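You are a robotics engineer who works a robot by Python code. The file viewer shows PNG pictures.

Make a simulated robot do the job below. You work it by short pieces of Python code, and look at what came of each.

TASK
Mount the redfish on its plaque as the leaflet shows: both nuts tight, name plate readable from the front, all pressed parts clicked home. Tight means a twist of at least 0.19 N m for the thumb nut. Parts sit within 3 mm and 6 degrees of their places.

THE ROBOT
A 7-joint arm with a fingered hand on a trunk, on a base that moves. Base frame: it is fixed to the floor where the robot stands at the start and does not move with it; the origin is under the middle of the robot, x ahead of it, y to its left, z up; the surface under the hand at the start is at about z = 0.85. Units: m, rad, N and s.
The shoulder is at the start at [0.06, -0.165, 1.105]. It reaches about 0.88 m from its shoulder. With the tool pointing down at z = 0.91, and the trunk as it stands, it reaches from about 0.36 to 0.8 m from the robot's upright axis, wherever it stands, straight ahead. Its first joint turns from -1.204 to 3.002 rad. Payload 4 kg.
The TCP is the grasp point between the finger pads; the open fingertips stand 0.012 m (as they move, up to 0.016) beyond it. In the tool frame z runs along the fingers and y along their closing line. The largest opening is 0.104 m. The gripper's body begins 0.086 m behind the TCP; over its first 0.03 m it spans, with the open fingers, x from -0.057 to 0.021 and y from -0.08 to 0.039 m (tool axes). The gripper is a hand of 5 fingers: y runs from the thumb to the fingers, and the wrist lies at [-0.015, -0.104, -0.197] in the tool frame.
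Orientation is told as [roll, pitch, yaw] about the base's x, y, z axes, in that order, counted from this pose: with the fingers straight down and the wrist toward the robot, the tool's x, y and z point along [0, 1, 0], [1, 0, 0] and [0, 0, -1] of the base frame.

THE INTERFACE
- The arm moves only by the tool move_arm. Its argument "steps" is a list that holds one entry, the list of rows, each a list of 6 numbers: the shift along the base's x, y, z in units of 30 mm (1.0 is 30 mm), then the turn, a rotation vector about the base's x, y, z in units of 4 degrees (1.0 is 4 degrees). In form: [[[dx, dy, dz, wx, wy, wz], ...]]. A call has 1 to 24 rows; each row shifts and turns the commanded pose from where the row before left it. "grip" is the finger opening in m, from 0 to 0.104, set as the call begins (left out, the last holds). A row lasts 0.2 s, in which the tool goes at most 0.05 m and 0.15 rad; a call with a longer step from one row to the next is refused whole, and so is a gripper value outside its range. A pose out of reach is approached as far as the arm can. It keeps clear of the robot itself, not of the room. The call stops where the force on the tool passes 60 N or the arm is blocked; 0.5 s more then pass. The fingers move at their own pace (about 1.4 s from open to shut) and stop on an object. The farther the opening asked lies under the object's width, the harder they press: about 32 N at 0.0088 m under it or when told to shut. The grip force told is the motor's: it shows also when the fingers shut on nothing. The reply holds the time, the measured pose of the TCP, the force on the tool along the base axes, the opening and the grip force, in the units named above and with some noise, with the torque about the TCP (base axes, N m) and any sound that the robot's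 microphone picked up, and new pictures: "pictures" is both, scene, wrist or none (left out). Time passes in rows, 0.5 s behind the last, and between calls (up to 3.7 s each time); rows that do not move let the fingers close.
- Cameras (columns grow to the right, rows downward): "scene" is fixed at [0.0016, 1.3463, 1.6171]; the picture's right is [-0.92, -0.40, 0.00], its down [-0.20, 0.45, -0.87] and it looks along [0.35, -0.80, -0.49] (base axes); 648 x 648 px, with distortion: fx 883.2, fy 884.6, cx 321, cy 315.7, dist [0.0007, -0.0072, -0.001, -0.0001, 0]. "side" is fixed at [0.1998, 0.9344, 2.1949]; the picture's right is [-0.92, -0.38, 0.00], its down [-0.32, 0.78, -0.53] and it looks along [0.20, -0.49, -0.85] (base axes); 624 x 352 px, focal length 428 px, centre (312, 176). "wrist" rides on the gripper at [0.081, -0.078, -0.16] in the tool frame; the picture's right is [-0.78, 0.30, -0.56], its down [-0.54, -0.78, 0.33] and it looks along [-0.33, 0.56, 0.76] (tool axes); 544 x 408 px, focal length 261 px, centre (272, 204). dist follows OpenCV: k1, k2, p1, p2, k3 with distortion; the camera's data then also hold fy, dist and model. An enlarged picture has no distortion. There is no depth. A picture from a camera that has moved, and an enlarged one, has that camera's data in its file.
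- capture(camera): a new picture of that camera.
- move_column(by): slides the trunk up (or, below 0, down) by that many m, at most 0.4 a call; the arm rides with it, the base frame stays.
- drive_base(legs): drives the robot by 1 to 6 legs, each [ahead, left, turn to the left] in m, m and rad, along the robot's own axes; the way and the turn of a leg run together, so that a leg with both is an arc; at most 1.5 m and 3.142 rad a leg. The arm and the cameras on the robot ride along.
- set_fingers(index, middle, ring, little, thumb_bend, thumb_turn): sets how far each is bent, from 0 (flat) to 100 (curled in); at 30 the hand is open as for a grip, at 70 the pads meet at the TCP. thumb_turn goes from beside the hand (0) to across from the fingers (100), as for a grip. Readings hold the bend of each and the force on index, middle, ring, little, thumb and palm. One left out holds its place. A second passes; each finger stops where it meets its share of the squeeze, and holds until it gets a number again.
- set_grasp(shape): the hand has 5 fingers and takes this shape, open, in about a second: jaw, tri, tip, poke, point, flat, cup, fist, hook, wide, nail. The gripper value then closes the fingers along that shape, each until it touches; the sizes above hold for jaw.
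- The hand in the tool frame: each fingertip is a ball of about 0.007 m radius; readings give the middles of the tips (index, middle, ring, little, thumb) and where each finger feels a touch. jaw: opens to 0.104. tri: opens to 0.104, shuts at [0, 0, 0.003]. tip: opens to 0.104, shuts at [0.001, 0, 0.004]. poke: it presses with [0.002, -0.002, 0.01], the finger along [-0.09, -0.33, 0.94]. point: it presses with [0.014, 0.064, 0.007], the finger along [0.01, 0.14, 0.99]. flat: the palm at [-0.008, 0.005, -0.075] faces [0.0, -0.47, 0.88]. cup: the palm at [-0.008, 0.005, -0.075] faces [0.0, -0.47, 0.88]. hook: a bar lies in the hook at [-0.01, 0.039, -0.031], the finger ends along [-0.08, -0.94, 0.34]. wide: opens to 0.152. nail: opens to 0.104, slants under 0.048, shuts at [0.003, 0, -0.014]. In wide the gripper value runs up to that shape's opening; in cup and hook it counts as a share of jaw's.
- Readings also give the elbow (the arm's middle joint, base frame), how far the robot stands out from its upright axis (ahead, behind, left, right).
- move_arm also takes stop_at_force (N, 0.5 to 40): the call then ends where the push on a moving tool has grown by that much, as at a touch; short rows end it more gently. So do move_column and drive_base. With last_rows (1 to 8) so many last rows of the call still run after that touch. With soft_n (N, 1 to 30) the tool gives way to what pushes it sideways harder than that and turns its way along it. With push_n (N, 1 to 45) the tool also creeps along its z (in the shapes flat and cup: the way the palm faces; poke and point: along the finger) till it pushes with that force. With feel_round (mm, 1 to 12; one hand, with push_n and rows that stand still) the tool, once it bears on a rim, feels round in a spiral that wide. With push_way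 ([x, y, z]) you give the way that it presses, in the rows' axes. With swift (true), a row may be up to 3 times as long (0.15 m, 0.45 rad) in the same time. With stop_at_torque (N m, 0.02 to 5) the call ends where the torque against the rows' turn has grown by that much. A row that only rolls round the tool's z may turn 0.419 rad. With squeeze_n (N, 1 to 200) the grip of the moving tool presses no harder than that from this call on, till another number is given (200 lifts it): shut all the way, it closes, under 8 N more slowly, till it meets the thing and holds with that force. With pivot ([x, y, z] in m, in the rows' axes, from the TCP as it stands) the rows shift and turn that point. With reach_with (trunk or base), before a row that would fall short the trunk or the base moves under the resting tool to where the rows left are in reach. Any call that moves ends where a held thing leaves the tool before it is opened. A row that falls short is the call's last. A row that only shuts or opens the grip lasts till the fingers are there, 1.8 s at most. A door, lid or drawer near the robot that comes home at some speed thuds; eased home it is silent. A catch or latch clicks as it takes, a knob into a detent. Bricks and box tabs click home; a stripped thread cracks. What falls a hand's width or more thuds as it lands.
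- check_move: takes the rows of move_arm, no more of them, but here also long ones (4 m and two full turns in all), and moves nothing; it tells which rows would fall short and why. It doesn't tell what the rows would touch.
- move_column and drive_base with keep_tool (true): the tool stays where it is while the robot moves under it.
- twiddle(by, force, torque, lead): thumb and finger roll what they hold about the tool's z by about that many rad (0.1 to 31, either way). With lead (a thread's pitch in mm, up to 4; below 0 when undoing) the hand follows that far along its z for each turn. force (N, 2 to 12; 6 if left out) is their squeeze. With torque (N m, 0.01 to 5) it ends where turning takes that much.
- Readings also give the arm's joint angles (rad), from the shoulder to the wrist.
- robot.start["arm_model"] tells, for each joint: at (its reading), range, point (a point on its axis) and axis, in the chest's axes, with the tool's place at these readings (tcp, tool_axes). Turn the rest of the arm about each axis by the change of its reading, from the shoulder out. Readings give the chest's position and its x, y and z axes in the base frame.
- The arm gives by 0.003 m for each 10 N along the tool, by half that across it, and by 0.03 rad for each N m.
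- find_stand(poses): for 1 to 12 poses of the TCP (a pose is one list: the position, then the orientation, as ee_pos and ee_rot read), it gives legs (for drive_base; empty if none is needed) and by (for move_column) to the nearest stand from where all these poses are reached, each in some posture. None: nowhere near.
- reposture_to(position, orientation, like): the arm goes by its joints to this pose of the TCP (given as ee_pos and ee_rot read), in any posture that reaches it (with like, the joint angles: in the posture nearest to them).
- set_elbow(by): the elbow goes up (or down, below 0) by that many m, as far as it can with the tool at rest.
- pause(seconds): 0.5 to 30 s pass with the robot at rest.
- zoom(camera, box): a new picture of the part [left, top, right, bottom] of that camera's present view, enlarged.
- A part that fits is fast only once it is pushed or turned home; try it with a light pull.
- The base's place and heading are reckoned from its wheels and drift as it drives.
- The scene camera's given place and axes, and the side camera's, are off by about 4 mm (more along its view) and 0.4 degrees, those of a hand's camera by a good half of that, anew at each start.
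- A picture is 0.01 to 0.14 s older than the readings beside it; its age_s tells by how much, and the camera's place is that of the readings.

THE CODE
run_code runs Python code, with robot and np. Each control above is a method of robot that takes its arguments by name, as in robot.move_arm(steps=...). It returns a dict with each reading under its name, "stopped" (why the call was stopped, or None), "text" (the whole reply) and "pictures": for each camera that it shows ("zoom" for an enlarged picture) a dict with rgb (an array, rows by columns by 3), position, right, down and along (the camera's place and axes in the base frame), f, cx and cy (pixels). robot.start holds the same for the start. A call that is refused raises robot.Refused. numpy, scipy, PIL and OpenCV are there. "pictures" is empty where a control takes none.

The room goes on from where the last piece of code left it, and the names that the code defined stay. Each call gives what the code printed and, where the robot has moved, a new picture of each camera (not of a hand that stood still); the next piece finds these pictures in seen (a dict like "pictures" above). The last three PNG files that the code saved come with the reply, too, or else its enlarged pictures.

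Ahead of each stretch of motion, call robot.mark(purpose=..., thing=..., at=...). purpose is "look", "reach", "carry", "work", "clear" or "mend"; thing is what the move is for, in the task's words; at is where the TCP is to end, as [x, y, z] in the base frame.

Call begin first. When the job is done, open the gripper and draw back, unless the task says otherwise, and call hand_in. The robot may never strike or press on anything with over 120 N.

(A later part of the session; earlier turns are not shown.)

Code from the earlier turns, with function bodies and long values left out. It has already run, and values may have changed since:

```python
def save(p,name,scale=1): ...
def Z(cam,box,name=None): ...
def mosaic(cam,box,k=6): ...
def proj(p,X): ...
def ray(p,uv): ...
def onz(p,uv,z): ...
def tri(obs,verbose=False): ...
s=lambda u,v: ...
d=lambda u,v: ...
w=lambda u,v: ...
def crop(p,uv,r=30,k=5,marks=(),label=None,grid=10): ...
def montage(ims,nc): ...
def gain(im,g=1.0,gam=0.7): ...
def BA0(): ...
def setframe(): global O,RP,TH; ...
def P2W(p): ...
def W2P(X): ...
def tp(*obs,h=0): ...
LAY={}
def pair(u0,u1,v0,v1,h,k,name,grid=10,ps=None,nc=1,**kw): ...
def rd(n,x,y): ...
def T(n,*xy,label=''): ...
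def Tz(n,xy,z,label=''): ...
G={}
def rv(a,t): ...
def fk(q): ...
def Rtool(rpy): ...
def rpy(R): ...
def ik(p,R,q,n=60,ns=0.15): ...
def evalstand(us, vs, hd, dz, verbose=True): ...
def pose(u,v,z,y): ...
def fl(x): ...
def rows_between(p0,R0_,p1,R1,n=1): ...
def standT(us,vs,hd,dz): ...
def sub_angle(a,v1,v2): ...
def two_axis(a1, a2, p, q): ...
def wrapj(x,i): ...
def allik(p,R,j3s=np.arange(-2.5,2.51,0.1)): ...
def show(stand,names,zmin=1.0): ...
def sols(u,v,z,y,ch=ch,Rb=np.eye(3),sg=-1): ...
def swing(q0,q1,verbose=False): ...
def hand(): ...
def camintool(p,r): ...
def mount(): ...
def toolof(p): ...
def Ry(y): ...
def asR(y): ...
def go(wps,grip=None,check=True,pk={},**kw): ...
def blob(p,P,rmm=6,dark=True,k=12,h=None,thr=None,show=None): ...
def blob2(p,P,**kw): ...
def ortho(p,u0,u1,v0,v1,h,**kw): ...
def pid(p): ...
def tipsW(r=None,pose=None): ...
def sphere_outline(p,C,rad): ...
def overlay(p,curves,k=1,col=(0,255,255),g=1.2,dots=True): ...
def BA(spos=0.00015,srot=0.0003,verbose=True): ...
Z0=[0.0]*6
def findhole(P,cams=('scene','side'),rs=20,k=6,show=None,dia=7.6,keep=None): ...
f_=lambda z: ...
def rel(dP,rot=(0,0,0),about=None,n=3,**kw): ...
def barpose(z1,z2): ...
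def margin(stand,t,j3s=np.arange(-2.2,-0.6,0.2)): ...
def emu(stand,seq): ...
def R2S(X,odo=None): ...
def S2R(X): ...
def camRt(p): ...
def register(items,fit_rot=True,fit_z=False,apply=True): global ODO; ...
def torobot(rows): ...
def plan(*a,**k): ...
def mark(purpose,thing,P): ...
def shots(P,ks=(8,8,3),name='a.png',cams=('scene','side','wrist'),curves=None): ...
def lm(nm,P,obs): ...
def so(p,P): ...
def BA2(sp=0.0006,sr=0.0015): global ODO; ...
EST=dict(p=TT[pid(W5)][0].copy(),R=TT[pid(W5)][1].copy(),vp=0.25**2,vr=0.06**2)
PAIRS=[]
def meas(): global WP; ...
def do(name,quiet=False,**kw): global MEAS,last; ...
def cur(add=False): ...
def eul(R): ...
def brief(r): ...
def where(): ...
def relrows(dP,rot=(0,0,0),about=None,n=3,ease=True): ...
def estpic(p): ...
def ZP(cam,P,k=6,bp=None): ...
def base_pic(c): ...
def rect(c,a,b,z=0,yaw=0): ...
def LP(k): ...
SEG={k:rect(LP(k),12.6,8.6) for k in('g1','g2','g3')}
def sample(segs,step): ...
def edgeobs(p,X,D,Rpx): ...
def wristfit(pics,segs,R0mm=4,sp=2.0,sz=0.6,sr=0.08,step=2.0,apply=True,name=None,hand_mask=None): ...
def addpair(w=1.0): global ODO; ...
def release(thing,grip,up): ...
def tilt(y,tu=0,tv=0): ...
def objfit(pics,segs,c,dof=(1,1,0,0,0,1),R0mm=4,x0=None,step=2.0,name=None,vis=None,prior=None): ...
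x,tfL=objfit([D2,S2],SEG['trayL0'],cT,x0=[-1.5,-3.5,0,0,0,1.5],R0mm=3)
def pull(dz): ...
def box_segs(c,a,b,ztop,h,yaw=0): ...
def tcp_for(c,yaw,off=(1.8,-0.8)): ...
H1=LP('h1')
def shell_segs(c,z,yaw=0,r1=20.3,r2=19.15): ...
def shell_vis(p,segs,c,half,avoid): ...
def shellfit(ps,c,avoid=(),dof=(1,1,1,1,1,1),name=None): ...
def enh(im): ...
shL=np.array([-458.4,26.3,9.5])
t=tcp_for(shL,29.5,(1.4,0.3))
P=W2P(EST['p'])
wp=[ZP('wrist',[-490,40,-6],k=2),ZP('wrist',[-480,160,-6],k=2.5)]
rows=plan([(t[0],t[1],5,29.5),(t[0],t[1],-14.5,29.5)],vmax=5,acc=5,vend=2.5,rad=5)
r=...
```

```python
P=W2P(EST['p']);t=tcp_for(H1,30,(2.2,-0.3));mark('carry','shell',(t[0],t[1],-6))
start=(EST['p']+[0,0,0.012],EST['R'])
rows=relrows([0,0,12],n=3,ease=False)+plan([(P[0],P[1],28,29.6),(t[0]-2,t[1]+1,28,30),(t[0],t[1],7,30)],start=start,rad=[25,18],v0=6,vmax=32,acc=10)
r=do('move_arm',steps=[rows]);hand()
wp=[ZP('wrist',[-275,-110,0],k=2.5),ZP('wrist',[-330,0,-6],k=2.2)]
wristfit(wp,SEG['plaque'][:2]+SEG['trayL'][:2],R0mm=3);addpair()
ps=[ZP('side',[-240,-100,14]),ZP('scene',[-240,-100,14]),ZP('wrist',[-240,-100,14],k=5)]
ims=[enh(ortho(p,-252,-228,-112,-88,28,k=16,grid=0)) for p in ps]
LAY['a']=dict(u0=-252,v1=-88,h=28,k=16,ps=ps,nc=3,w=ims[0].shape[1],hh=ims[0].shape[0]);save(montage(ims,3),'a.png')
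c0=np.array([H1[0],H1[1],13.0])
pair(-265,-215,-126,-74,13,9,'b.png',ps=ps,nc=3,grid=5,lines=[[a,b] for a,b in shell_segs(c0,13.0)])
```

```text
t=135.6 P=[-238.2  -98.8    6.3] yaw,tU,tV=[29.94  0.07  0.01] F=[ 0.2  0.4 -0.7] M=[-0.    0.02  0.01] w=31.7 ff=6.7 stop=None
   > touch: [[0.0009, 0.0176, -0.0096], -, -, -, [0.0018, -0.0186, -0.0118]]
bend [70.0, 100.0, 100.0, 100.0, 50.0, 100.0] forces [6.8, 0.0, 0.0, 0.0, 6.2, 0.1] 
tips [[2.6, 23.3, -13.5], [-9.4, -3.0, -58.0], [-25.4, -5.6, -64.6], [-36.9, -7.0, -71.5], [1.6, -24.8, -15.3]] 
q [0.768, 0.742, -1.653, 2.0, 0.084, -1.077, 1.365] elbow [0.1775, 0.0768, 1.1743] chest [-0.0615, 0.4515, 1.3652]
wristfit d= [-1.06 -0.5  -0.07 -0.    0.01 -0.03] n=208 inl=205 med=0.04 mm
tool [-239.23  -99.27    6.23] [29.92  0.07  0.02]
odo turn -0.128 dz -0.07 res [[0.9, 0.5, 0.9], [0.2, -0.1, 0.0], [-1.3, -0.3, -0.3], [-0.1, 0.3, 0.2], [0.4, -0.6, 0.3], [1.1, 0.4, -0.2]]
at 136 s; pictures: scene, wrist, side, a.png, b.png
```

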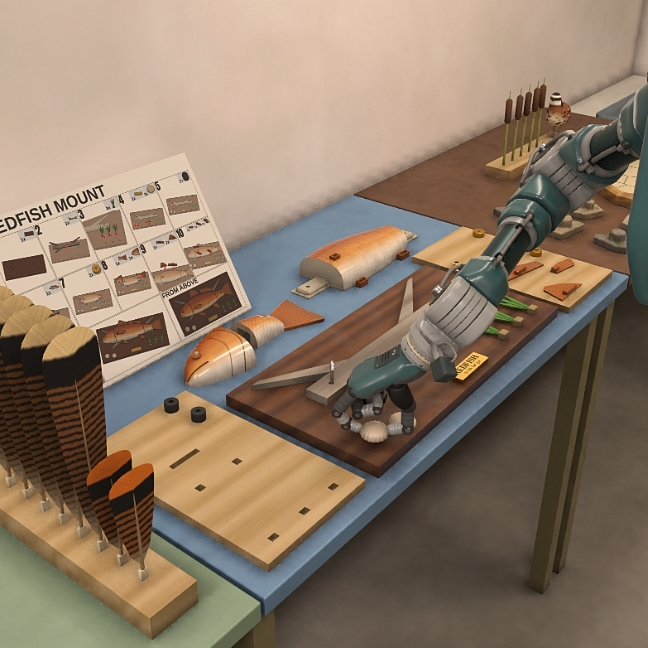

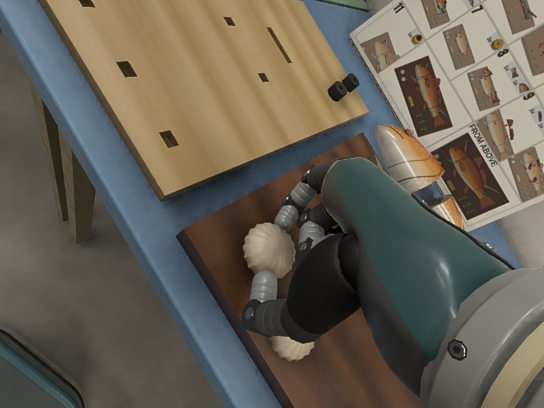

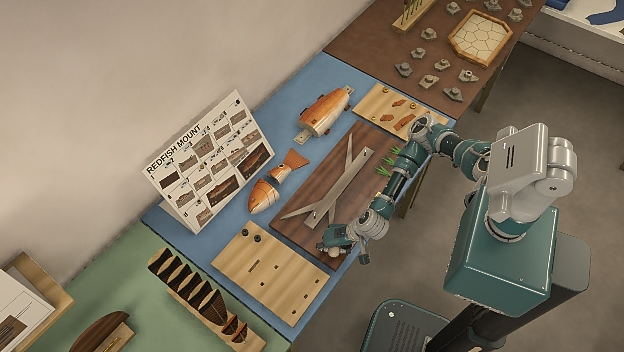

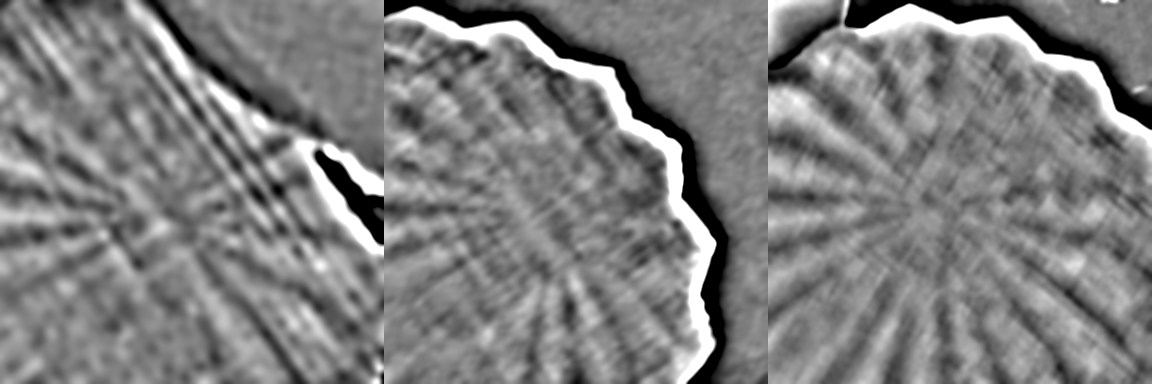

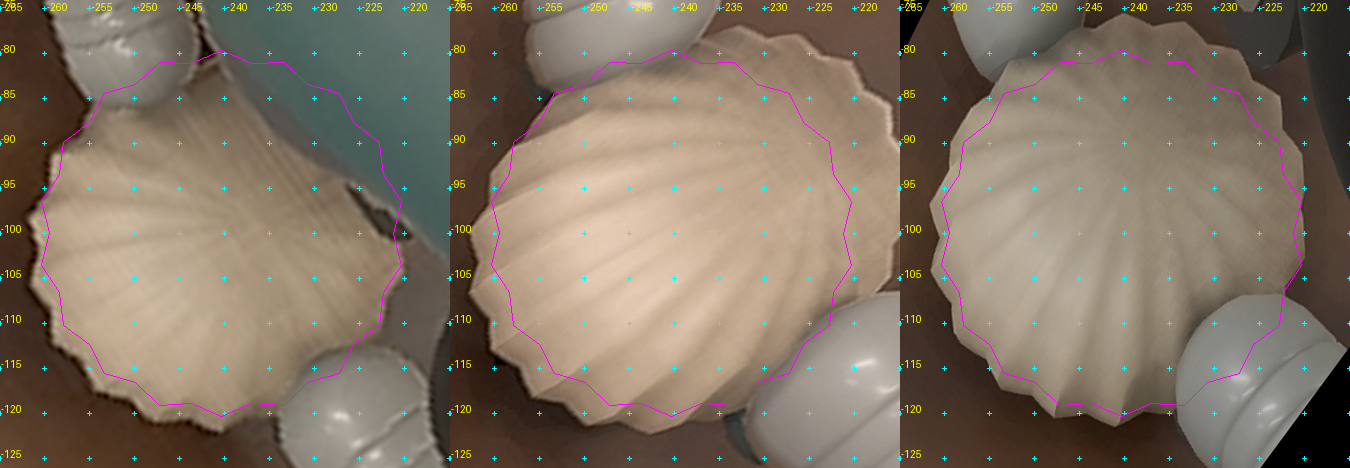

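```python
r270=T('b',(219,432),(651,434),(1116,427));r190=T('b',(30,279),(470,291),(930,270));ap=T('a',(160,225),(548,222),(930,215))
c=(r270+[0,20.3,0]+r190+[20.0,3.5,0])/2;print(c,ap-c)
pegp=c[:2]-0.3*(ap-c)[:2];dP=H1[:2]-pegp;print(dP)
if np.abs(dP).max()<3:
    mark('work','shell',(-238.6,-98.4,-6))
    rows=relrows([dP[0],dP[1],-3],rot=(-1.0,1.0,0),about=[pegp[0],pegp[1],6],n=3)+relrows([0,0,-10.8],n=6,ease=False)
    r=do('move_arm',steps=[rows],stop_at_force=9);hand()
    if 'snap' in r['text']: fz=pull(1.4+0.32*max(0,r['ft_force'][2]))
```

```text
[-240.7 -121.3   11.8] [0.67, 0.41, 0.47]
 [-261.6 -104.8   12.5] [0.12, 0.92, 0.97]
 [-242.1 -102.1   28.4] [0.11, 0.14, 0.24]
[-241.1292 -101.1485   12.1235] [-0.9675 -0.9045 16.3244]
[0.5175 0.8559]
t=137.7 P=[-238.4  -97.3   -6.4] yaw,tU,tV=[30.   -1.08  0.92] F=[ 2.1 -2.9  4.8] M=[-0.02  0.04  0.01] w=31.8 ff=7.0 stop=None
   > touch: [[0.0019, 0.0177, -0.0108], -, -, -, [0.0021, -0.0199, -0.0123]]
   > heard: snap
bend [70.0, 100.0, 100.0, 100.0, 50.0, 100.0] forces [7.1, 0.0, 0.0, 0.0, 10.2, 0.0] 
tips [[2.2, 22.0, -13.7], [-9.4, -3.0, -58.0], [-25.4, -5.6, -64.6], [-36.9, -7.0, -71.5], [1.6, -24.8, -15.3]] 
q [0.766, 0.738, -1.665, 1.953, 0.089, -1.018, 1.379] elbow [0.1763, 0.0768, 1.1759] chest [-0.0626, 0.4516, 1.3669]
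t=138.6 P=[-238.5  -97.3   -6.2] yaw,tU,tV=[30.03 -1.08  0.8 ] F=[ 0.1 -1.1 -0.9] M=[0. 0. 0.] w=31.9 ff=7.1 stop=None
   > mean force: [-1.38, -0.02, 0.15]
   > touch: [[0.0014, 0.0187, -0.0114], -, -, -, [0.0016, -0.0202, -0.0111]]
at 139 s; pictures: scene, wrist, side
```

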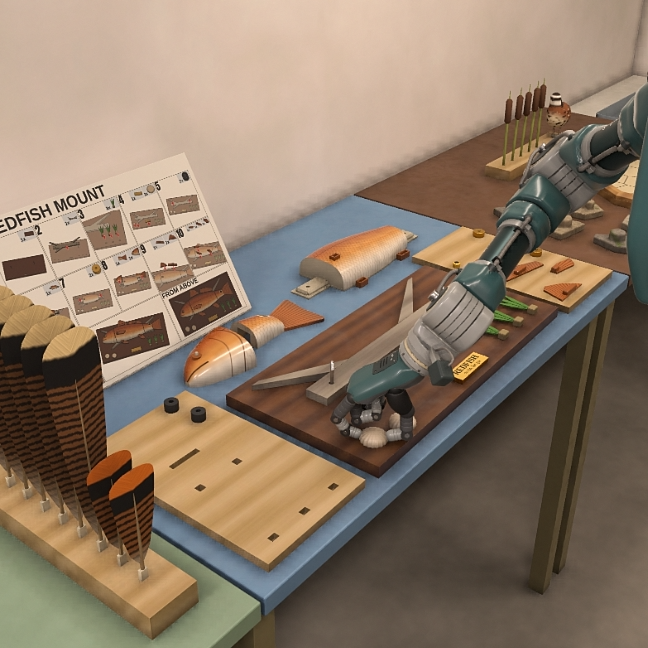

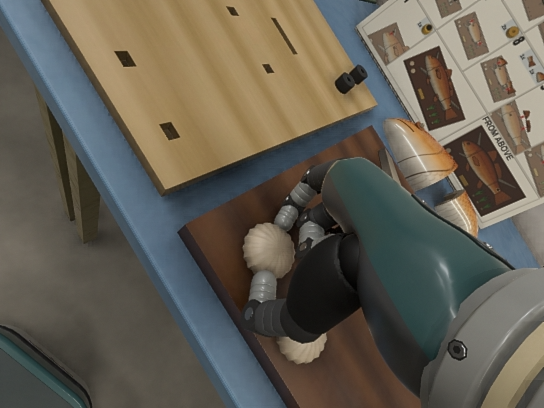

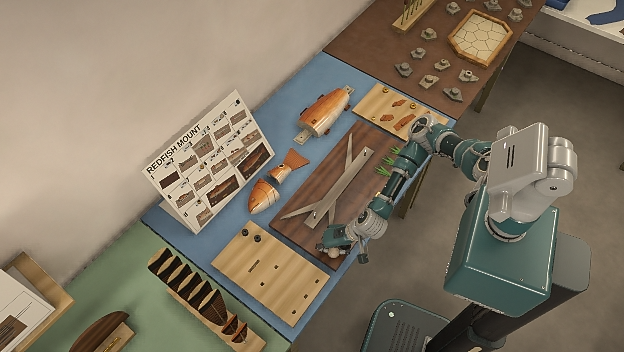

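```python
r=do('move_arm',steps=[relrows([0,0,1.2],n=1)+[Z0,Z0]]);fz=r['mean force'][2]
if fz<-0.8:
    P=W2P(EST['p']);mark('clear','shell',P+[0,0,55])
    r=do('move_arm',steps=[[Z0]+plan([(P[0]-3,P[1]+3,P[2]+55,30)],vmax=25)],grip=0.047)
    spN=findhole(tfL(G['sp2']),rs=4,dia=7.4);spF=findhole(tfL(G['sp1']),rs=4,dia=7.4)
    t=tcp_for(spN,40,(0.8,-0.3));mark('reach','spacer',(t[0],t[1],7.6))
    r=do('set_grasp',shape='tip')
    r=go([(t[0]+4,t[1]-8,62,40),(t[0],t[1],28,40)],grip=0.036,pk=dict(rad=[28]));hand()
    wp=[ZP('wrist',[-380,150,-6],k=2),ZP('wrist',[-420,60,-6],k=2.5),ZP('wrist',[-300,60,-6],k=2.5)]
    wristfit(wp,SEG['trayL']+SEG['tslot']+SEG['plaque'][:1],R0mm=3);addpair(0.7)
    q,Q,d_=blob2(ZP('wrist',spN),spN);print(Q-spN,d_)
    save(ZP('wrist',spN,k=3),'a.png')
```

```text
t=139.3 P=[-237.8  -97.8   -5.2] yaw,tU,tV=[30.03 -1.07  0.79] F=[ 0.5 -1.9 -3.9] M=[0.02 0.04 0.01] w=30.8 ff=7.1 stop=None
   > mean force: [-1.71, 0.51, -2.87]
   > touch: [[0.0006, 0.0186, -0.0106], -, -, -, [0.0027, -0.0196, -0.0104]]
t=141.7 P=[-240.9  -94.8   50. ] yaw,tU,tV=[29.97 -0.13  0.25] F=[-0.4  0.1  0.9] M=[-0.01 -0.02  0.02] w=47.4 ff=0.0 stop=None
   scene score 0.92 dia 7.1 [-348.45  135.04    7.98]
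   side score 0.95 dia 7.4 [-348.68  134.91    7.98]
  -> [-348.73  134.79    8.24] [0.03, 0.03]
   scene score 0.93 dia 7.0 [-356.22  183.24    8.09]
   side score 0.95 dia 7.3 [-356.28  183.21    8.09]
  -> [-356.29  183.18    8.15] [0.01, 0.01]
t=142.6 P=[-240.9  -94.9   49.9] yaw,tU,tV=[29.97 -0.14  0.25] F=[0.4 0.3 0.4] M=[ 0.03  0.02 -0.01] w=101.9 ff=0.0 stop=None
10 rows
t=145.7 P=[-348.4  135.6   29.1] yaw,tU,tV=[39.87  0.21 -0.02] F=[0.8 0.1 0.2] M=[-0.01 -0.01  0.01] w=36.9 ff=0.0 stop=None
bend [56.0, 93.0, 95.0, 96.0, 57.0, 100.0] forces [0.1, 0.0, 0.0, 0.0, 0.0, 0.0] 
tips [[0.2, 24.8, 4.3], [-9.2, -3.2, -47.5], [-24.4, -6.9, -54.6], [-37.5, -9.0, -60.8], [0.0, -24.4, 3.0]] 
q [1.119, 0.318, -1.642, 1.089, 0.866, -0.616, 0.637] elbow [0.2893, 0.1983, 1.2228] chest [-0.0587, 0.4535, 1.3669]
wristfit d= [-0.23 -0.14  0.23  0.08  0.03 -0.06] n=205 inl=195 med=0.04 mm
tool [-348.61  135.49   29.3 ] [39.82  0.29  0.01]
odo turn -0.124 dz -0.09 res [[0.2, -0.1, -0.0], [-1.3, -0.3, -0.3], [-0.1, 0.3, 0.2], [0.4, -0.6, 0.3], [1.1, 0.4, -0.2], [0.2, 0.2, 0.3]]
[-0.0265  0.2804  0.    ] 7.09549248923119
at 146 s; pictures: scene, wrist, side, a.png
```

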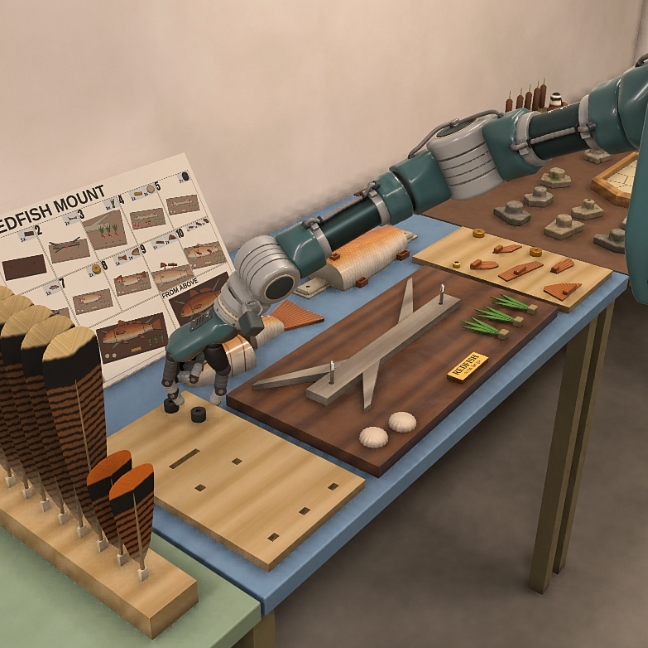

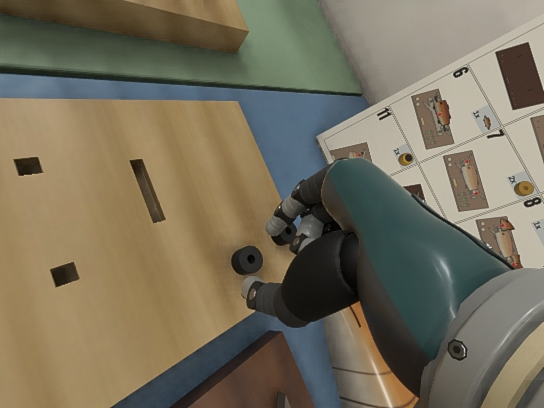

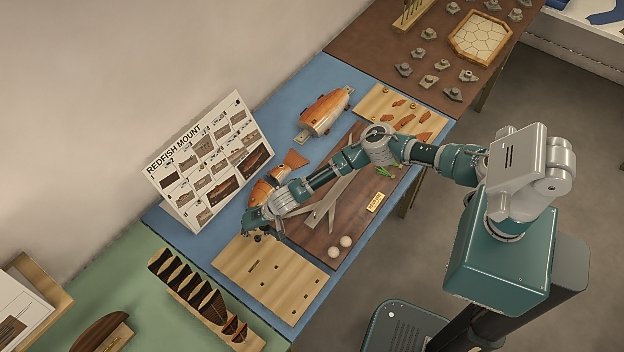

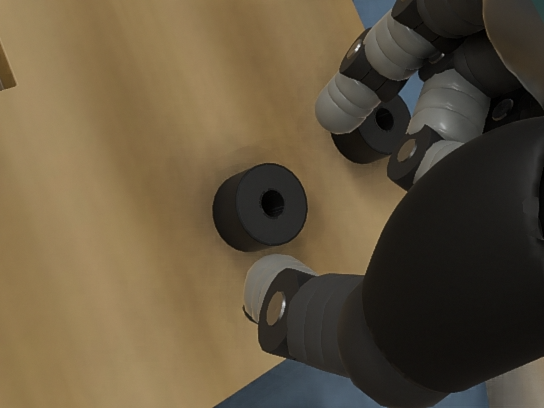

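```python
t=tcp_for(spN,40,(0.6,-0.2))
r=go([(t[0],t[1],18,40),(t[0],t[1],7.8,40)],pk=dict(vmax=12,acc=6,rad=6))
r=do('move_arm',steps=[[Z0]],grip=0.0,squeeze_n=8);hand()
st1=LP('st1');st2=LP('st2')
if 0.015<r['gripper_width']<0.025:
    P=W2P(EST['p']);t=tcp_for(st1,30,(0.8,-1.0));mark('carry','spacer',(t[0],t[1],28))
    r=go([(P[0],P[1],92,40),(t[0]-2,t[1]+1,92,30),(t[0],t[1],70.5,30)],pk=dict(rad=[55,18]));hand()
    ps=shots([-178,20,58],ks=(9,8,4))
```

```text
4 rows
t=147.0 P=[-348.3  135.3    7.6] yaw,tU,tV=[40.06 -0.   -0.07] F=[-0.1 -1.  -0.3] M=[ 0.   -0.02  0.  ] w=36.9 ff=0.1 stop=None
t=148.7 P=[-348.2  135.2    7.5] yaw,tU,tV=[40.09 -0.   -0.09] F=[ 0.1 -0.1  0. ] M=[-0.02 -0.05 -0.03] w=18.9 ff=7.7 stop=None
   > mean force: [-0.06, 0.04, -0.05]
   > touch: [[-0.0001, 0.0111, 0.004], -, -, -, [-0.0006, -0.0086, 0.0033]]
bend [63.0, 96.0, 98.0, 99.0, 64.0, 100.0] forces [6.3, 0.0, 0.0, 0.1, 6.3, 0.0] 
tips [[0.8, 16.6, 3.8], [-8.6, -2.6, -52.3], [-24.7, -5.9, -59.9], [-36.1, -6.6, -66.0], [0.5, -15.2, 3.0]] 
q [1.086, 0.288, -1.646, 1.016, 0.883, -0.572, 0.595] elbow [0.285, 0.2108, 1.2107] chest [-0.0587, 0.4537, 1.3669]
10 rows
t=151.1 P=[-178.7   20.8   71. ] yaw,tU,tV=[30.05 -0.09  0.21] F=[0.6 0.1 1.5] M=[-0.01 -0.02 -0.01] w=18.6 ff=8.4 stop=None
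   > touch: [[0.0001, 0.0114, 0.0026], -, -, -, [0.0012, -0.0085, 0.003]]
bend [63.0, 100.0, 100.0, 100.0, 64.0, 100.0] forces [6.3, 0.0, 0.0, 0.0, 6.4, 0.1] 
tips [[-0.8, 16.2, 2.6], [-8.2, -1.7, -58.4], [-24.6, -4.5, -64.9], [-36.5, -4.8, -69.7], [0.5, -15.2, 3.0]] 
q [1.014, 0.918, -1.599, 1.901, 0.487, -0.845, 1.079] elbow [0.1839, 0.0302, 1.2484] chest [-0.0596, 0.4514, 1.3671]
at 151 s; pictures: scene, wrist, side, a.png
```

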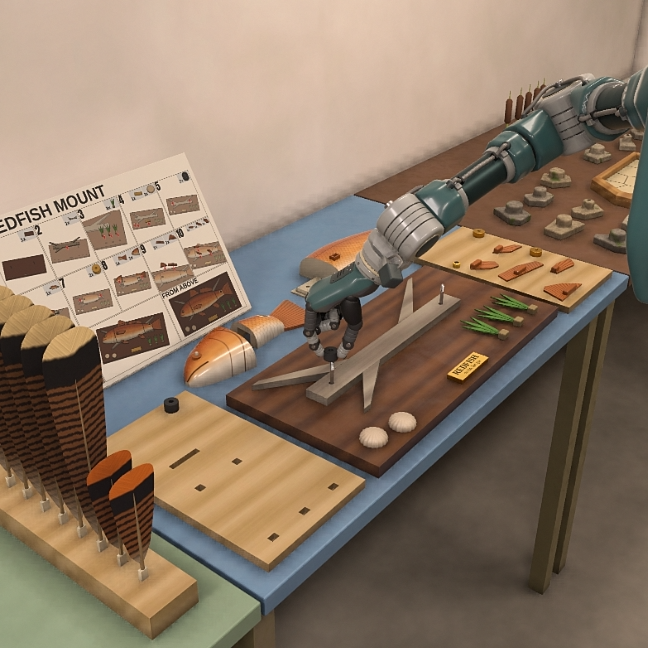

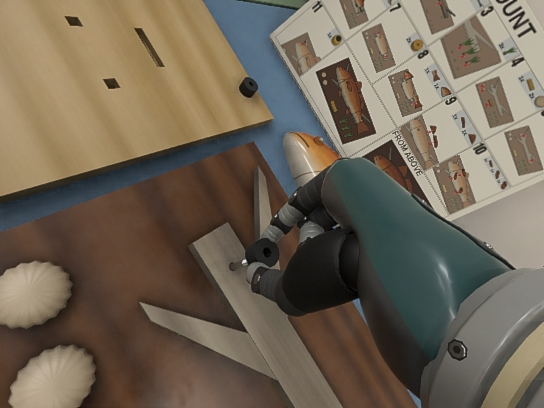

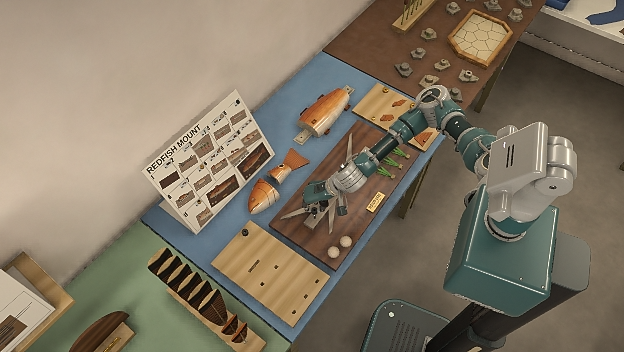

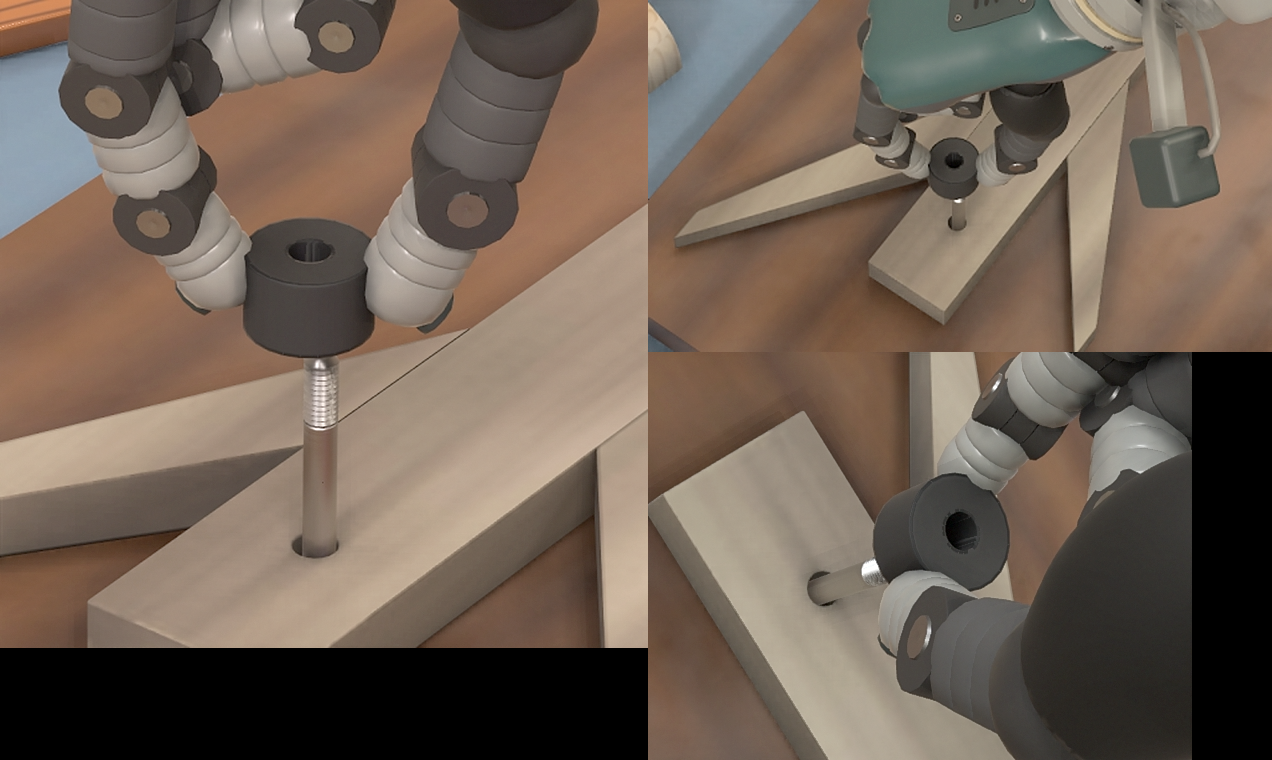

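```python
def circ(c,r,z,n=24,a0=0):
    a=np.radians(a0)+np.linspace(0,2*np.pi,n+1);P=np.stack([c[0]+r*np.cos(a),c[1]+r*np.sin(a),np.full(n+1,z)],1);return [(P[i],P[i+1]) for i in range(n)]
def cylfit(ps,c,r,h,rh=None,avoid=(),R0mm=2.5,name=None,rtop=None,dof=(1,1,1,1,1,0),x0=None):
    c=np.array(c,float);top=circ(c,rtop or r,c[2]);bot=circ(c,r,c[2]-h);hole=circ(c,rh,c[2],12) if rh else []
    m=top+bot+hole;vis=[]
    for p in ps:
        v=list(range(24))+[24+i for i in shell_vis(p,bot,c,75,avoid)]+list(range(48,len(m)));vis.append(v)
    x,tf=objfit(ps,m,c,dof=dof,R0mm=R0mm,vis=vis,step=0.8,name=name,prior=[5,5,5,6,6,6],x0=x0)
    print('top',np.round(tf(c),2),'bottom',np.round(tf(c-[0,0,h]),2));return x,tf(c),tf(c-[0,0,h])
x,tp_,bt_=cylfit([ZP('side',spF),ZP('scene',spF)],spF,11.0,14.2,3.6)
a=findhole(np.array([-179,21,71.5]),rs=5,dia=7.2)
ps=[ZP('side',a),ZP('scene',a)];x,tp_,bt_=cylfit(ps,a,11.0,14.2,3.6,avoid=(120,300),name='a.png',R0mm=1.5);print(st1)
```

```text
objfit [ 0.18  0.28 -0.11 -0.04  0.4   0.  ] ['side n=137 inl=132 med=0.01', 'scene n=138 inl=134 med=0.07']
top [-356.11  183.46    8.04] bottom [-356.21  183.45   -6.16]
   scene score 0.82 dia 7.8 [-178.39   22.69   71.5 ]
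   side score 0.88 dia 7.6 [-179.57   21.81   71.5 ]
  -> [-180.12   21.41   72.81] [0.01, 0.01]
objfit [ 0.57  0.36 -0.59 -0.25  0.72  0.  ] ['side n=137 inl=109 med=0.14', 'scene n=134 inl=121 med=0.10']
top [-179.55   21.77   72.22] bottom [-179.73   21.71   58.02]
[-178.2497   20.1551   52.3328]
at 151 s; pictures: a.png
```

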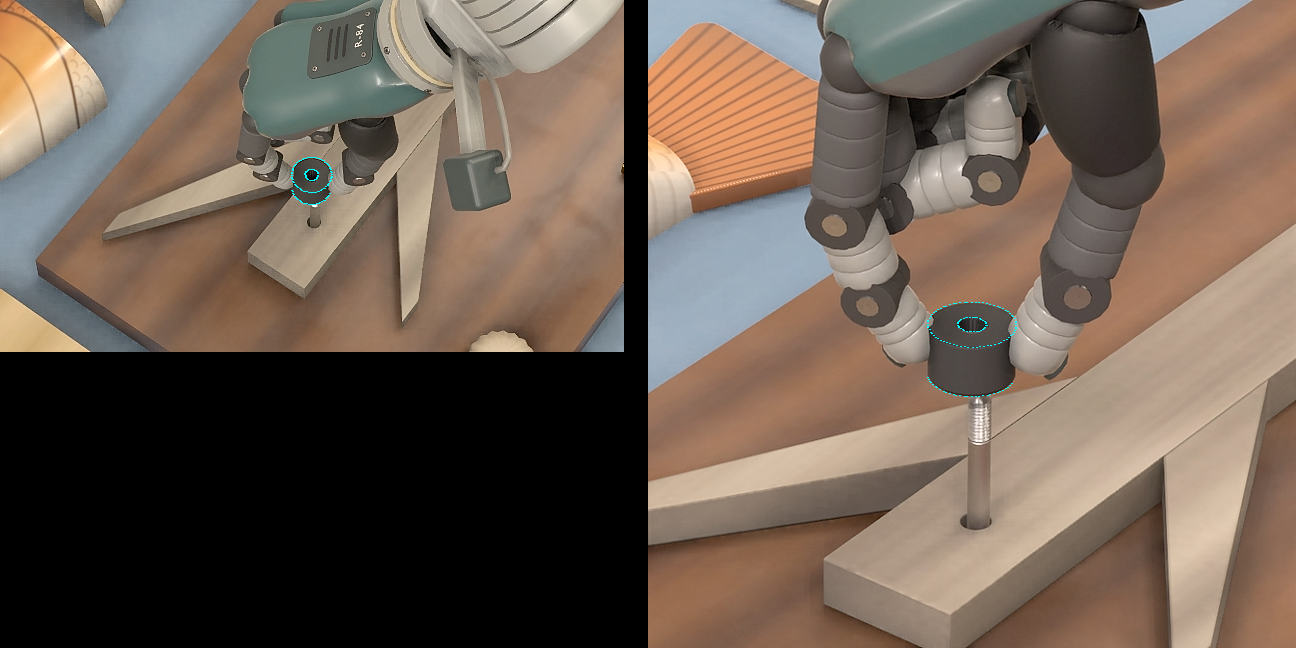

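```python
rows=relrows([1.55,-1.45,-3.5],n=2)+relrows([0,0,-7],n=2)+relrows([0,0,-34.3],n=7,ease=False)
r=do('move_arm',steps=[rows],stop_at_force=3.5);hand()
ps=shots([-178,20,28],ks=(8,8,4))
```

```text
t=153.7 P=[-177.4   20.    26.1] yaw,tU,tV=[30.03 -0.1   0.25] F=[-0.3 -0.2  2.4] M=[-0.01 -0.   -0.06] w=19.2 ff=8.1 stop=None
   > touch: [[-0.0002, 0.0107, 0.003], -, -, -, [0.0007, -0.0082, 0.0036]]
bend [63.0, 100.0, 100.0, 100.0, 64.0, 100.0] forces [6.5, 0.1, 0.0, 0.1, 7.3, 0.0] 
tips [[-0.8, 16.2, 2.6], [-8.2, -1.7, -58.4], [-24.6, -4.5, -64.9], [-36.5, -4.8, -69.7], [0.5, -15.2, 3.0]] 
q [0.948, 0.874, -1.623, 1.798, 0.394, -0.766, 1.126] elbow [0.1861, 0.04, 1.229] chest [-0.0601, 0.4516, 1.3668]
at 154 s; pictures: scene, wrist, side, a.png
```

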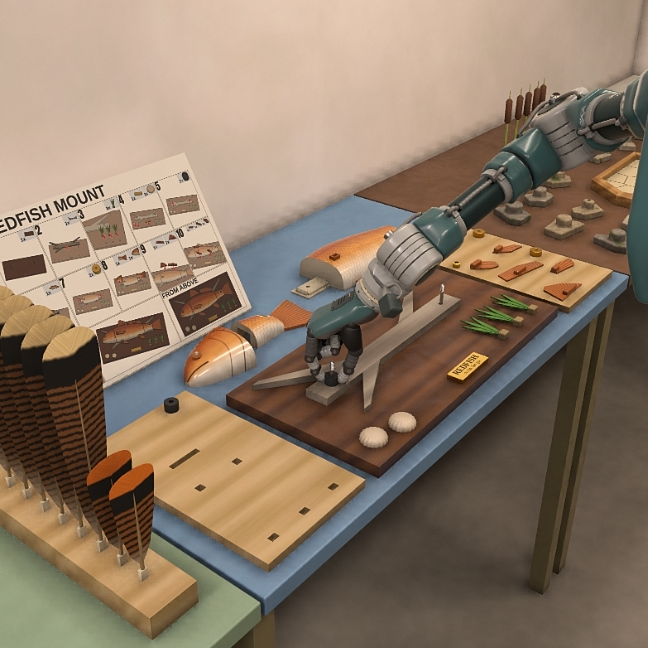

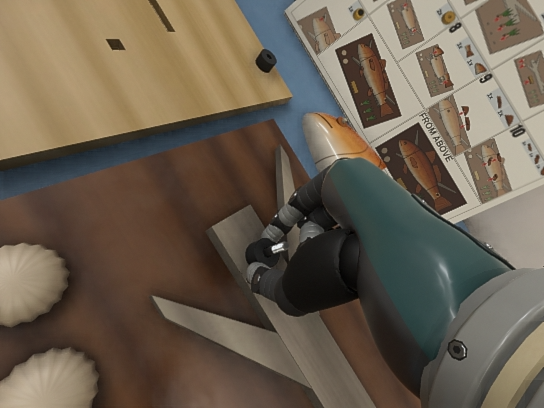

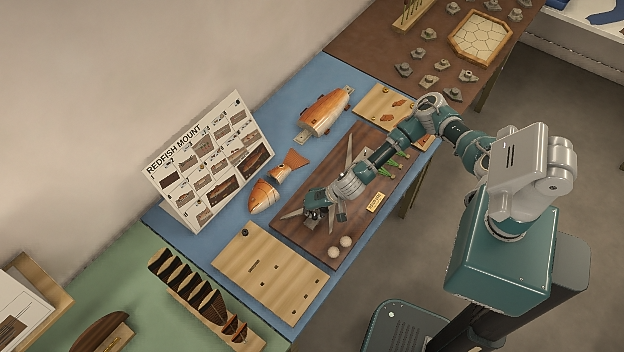

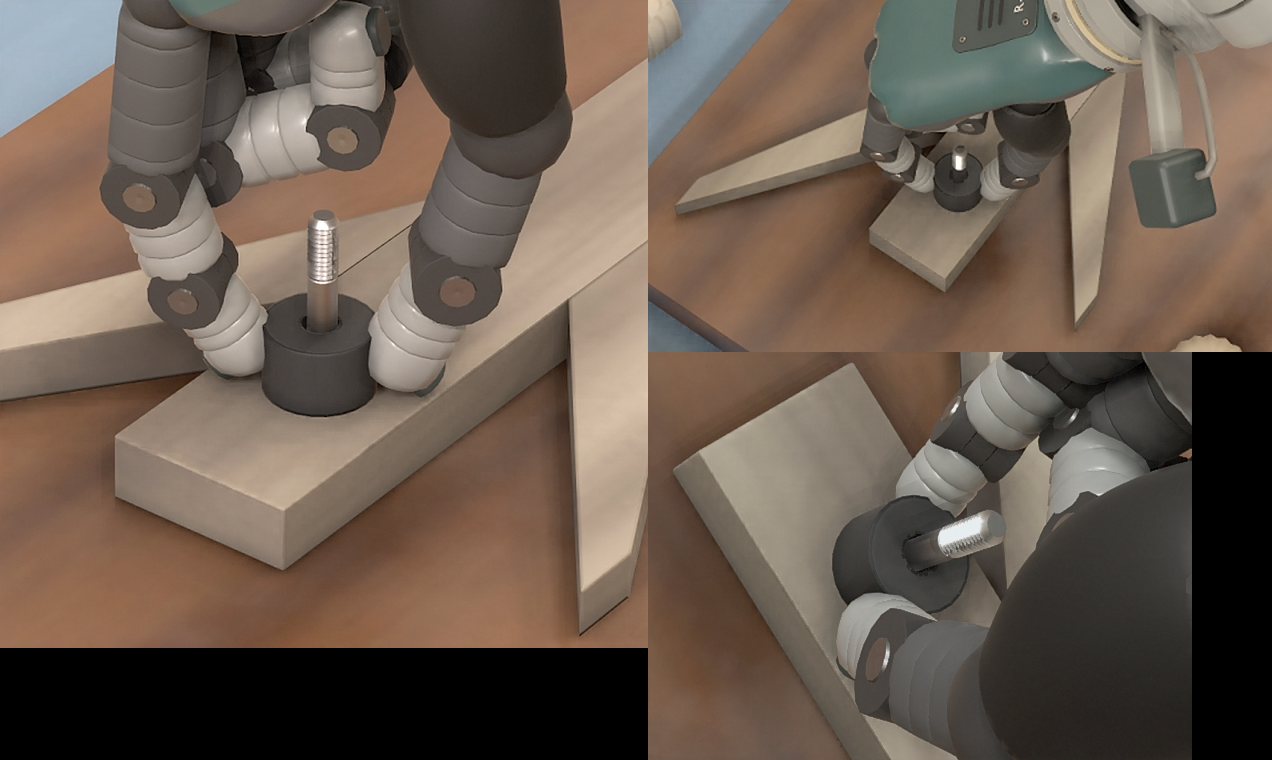

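```python
P=W2P(EST['p']);mark('clear','spacer',P+[0,0,50])
r=do('move_arm',steps=[relrows([0,0,1.2],n=1)+[Z0]],grip=0.036)
P=W2P(EST['p']);t=tcp_for(spF,35,(0.4,0.6));mark('reach','spacer',(t[0],t[1],7.8))
r=go([(P[0],P[1],92,30),(t[0]+5,t[1]-5,75,35),(t[0],t[1],28,35)],pk=dict(rad=[22,40]))
wp=[ZP('wrist',[-400,180,-6],k=2),ZP('wrist',[-420,60,-6],k=2.5),ZP('wrist',[-300,100,-6],k=2.5)]
wristfit(wp,SEG['trayL']+SEG['tslot']+SEG['plaque'][:1],R0mm=3);addpair(0.7)
q,Q,d_=blob2(ZP('wrist',spF),spF);print(Q-spF,d_)
if np.abs(Q-spF).max()<0.8:
    r=go([(t[0],t[1],18,35),(t[0],t[1],7.8,35)],pk=dict(vmax=12,acc=6,rad=6))
    r=do('move_arm',steps=[[Z0]],grip=0.0,squeeze_n=8);hand()
    if 0.015<r['gripper_width']<0.025:
        P=W2P(EST['p']);t=tcp_for(st2,15,(0.3,1.0));mark('carry','spacer',(t[0],t[1],27))
        r=go([(P[0],P[1],95,35),(t[0]-3,t[1]+1,95,15),(t[0],t[1],69.5,15)],pk=dict(rad=[50,20]));hand()
        ps=shots([143,20,58],ks=(9,8,4))
```

```text
t=154.5 P=[-177.5   19.7   27.3] yaw,tU,tV=[30.04 -0.12  0.25] F=[-0.1  0.1 -0.3] M=[-0.02 -0.    0.03] w=24.5 ff=0.1 stop=None
12 rows
t=157.6 P=[-355.3  182.8   27.1] yaw,tU,tV=[35.07 -0.01 -0.09] F=[0.7 0.3 0. ] M=[-0.01 -0.02  0.02] w=37.9 ff=0.1 stop=None
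wristfit d= [-0.28  0.52  0.48  0.05  0.04  0.05] n=161 inl=153 med=0.05 mm
tool [-355.57  183.28   27.56] [35.11  0.05 -0.06]
odo turn -0.124 dz -0.04 res [[-1.4, -0.3, -0.3], [-0.1, 0.4, 0.2], [0.3, -0.6, 0.3], [1.1, 0.4, -0.1], [0.1, 0.2, 0.3], [0.4, -0.6, -0.9]]
[-0.1152  0.3301  0.    ] 7.092999781446824
4 rows
t=158.8 P=[-355.8  182.8    7.7] yaw,tU,tV=[35.04 -0.04 -0.04] F=[0.3 0.3 0.6] M=[-0.01 -0.    0.02] w=37.9 ff=0.1 stop=None
t=160.3 P=[-355.9  182.7    7.7] yaw,tU,tV=[35.06 -0.05 -0.06] F=[-0.2 -0.3 -0.1] M=[ 0.01 -0.02  0.  ] w=22.3 ff=8.0 stop=None
   > mean force: [0.24, -0.02, -0.14]
   > touch: [[0.0001, 0.0119, 0.0033], -, -, -, [-0.0012, -0.0102, 0.0026]]
bend [62.0, 94.0, 96.0, 97.0, 63.0, 100.0] forces [3.3, 0.1, 0.1, 0.0, 3.3, 0.1] 
tips [[-0.5, 16.7, 3.1], [-9.0, -3.3, -48.6], [-25.5, -7.0, -57.1], [-36.6, -7.7, -62.9], [-0.2, -16.1, 3.5]] 
q [1.093, 0.143, -1.588, 0.703, 1.037, -0.543, 0.422] elbow [0.2973, 0.259, 1.2108] chest [-0.0591, 0.4534, 1.3657]
18 rows
t=164.4 P=[144.5  19.6  69.7] yaw,tU,tV=[14.84  0.08 -0.01] F=[ 0.6  0.  -0.6] M=[0.01 0.   0.  ] w=21.2 ff=3.8 stop=None
   > touch: [[-0.0012, 0.0118, 0.0037], -, -, -, [-0.0013, -0.01, 0.003]]
bend [62.0, 98.0, 100.0, 100.0, 63.0, 100.0] forces [2.6, 0.0, 0.0, 0.0, 2.5, 0.1] 
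tips [[1.4, 17.1, 3.8], [-9.1, -2.7, -54.8], [-24.5, -5.7, -61.7], [-35.5, -7.2, -68.1], [0.8, -14.8, 2.8]] 
q [0.948, 1.529, -1.662, 1.749, 0.81, -0.291, 0.761] elbow [0.018, -0.0468, 1.3458] chest [-0.0613, 0.4507, 1.3673]
at 164 s; pictures: scene, wrist, side, a.png
```

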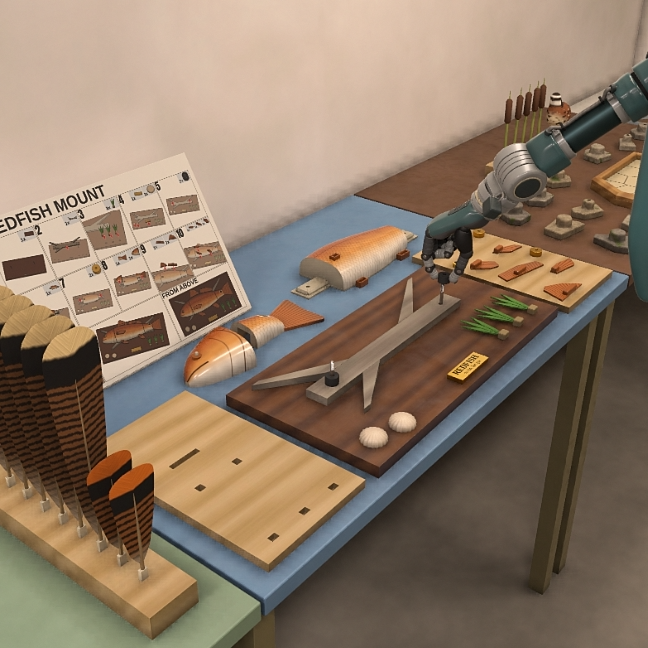

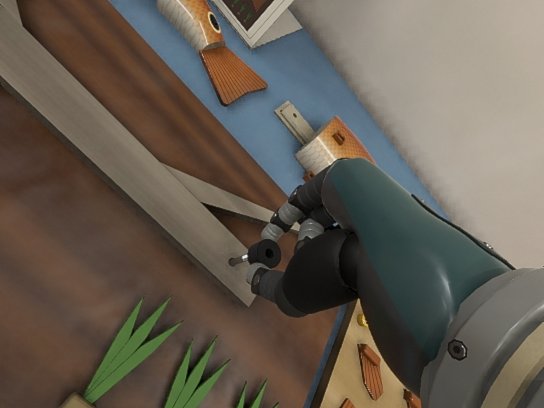

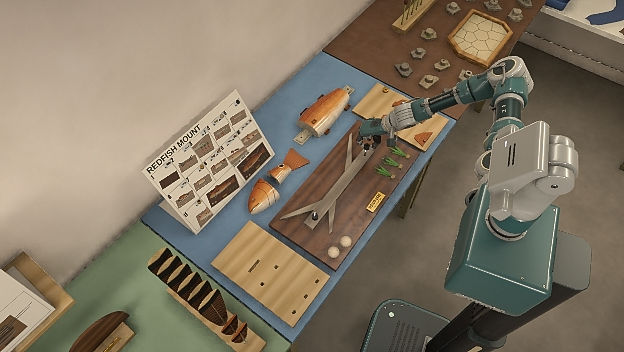

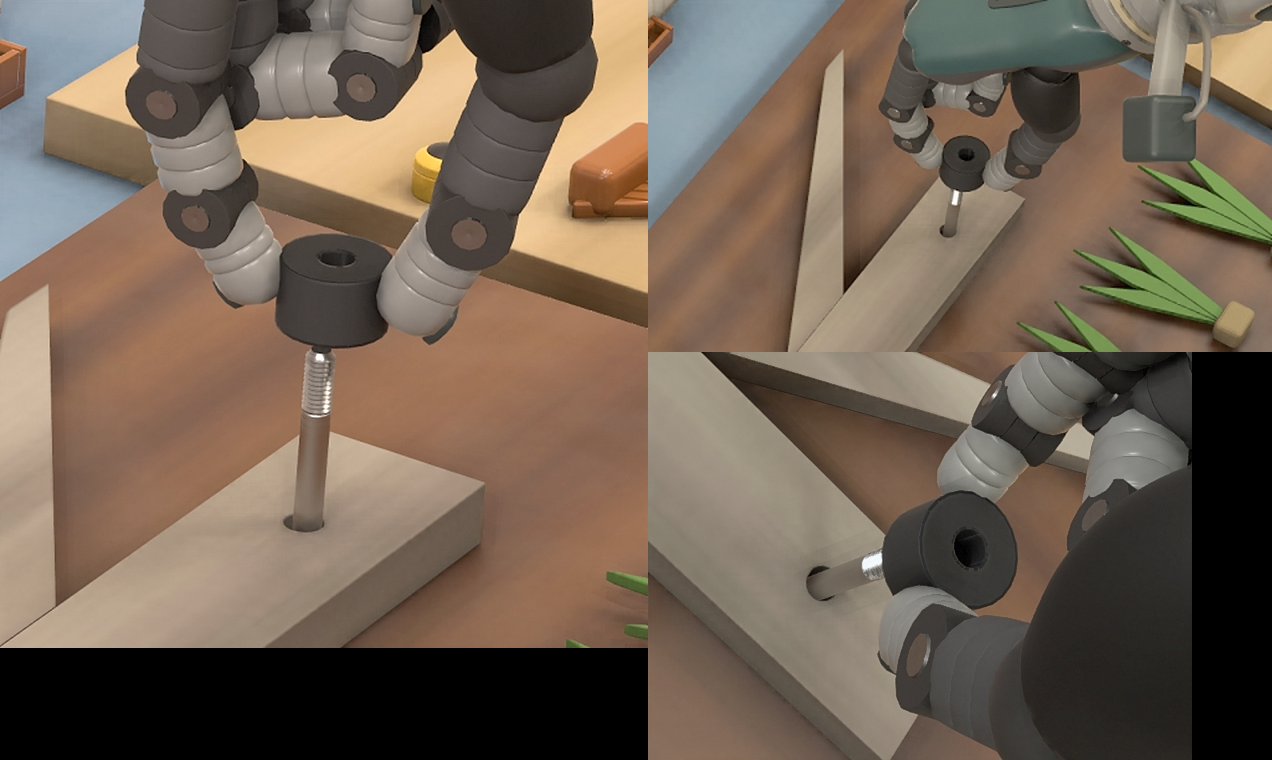

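```python
a=findhole(np.array([145,20,71]),rs=5,dia=7.2)
ps=[ZP('side',a),ZP('scene',a)];x,tp_,bt_=cylfit(ps,a,11.0,14.2,3.6,avoid=(105,285),R0mm=1.5);dP=st2-bt_;print(dP)
if np.abs(dP[:2]).max()<4 and np.abs(x[3:5]).max()<5:
    rows=relrows([dP[0],dP[1],dP[2]+2],rot=(-x[3]*0.7,-x[4]*0.7,0),about=bt_,n=2)+relrows([0,0,-7],n=2)+relrows([0,0,-34],n=7,ease=False)
    r=do('move_arm',steps=[rows],stop_at_force=3.5);hand()
    ps=shots([143,20,28],ks=(8,8,4))
```

```text
scene score 0.84 dia 7.2 [146.23  19.92  71.  ]
   side score 0.90 dia 7.4 [146.09  20.02  71.  ]
  -> [146.12  19.94  71.03] [0.08, 0.08]
objfit [ 0.63  0.32 -0.39 -0.11  1.53  0.  ] ['side n=133 inl=117 med=0.14', 'scene n=128 inl=118 med=0.11']
top [146.75  20.27  70.65] bottom [146.37  20.24  56.45]
[-3.2336 -0.0195 -4.1189]
t=167.0 P=[140.8  19.3  26.6] yaw,tU,tV=[14.86  0.01 -1.04] F=[ 0.5  0.1 -0.7] M=[0.01 0.01 0.02] w=21.2 ff=3.8 stop=None
   > touch: [[-0.0009, 0.0117, 0.0042], -, -, -, [-0.002, -0.0097, 0.0025]]
bend [62.0, 98.0, 100.0, 100.0, 63.0, 100.0] forces [2.4, 0.0, 0.0, 0.0, 2.6, 0.1] 
tips [[1.1, 16.7, 2.9], [-9.1, -2.7, -54.8], [-24.5, -5.7, -61.7], [-35.5, -7.2, -68.1], [0.3, -16.2, 3.2]] 
q [0.838, 1.436, -1.63, 1.663, 0.56, -0.262, 0.995] elbow [0.0425, -0.0447, 1.3231] chest [-0.0613, 0.4507, 1.3673]
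at 167 s; pictures: scene, wrist, side, a.png
```

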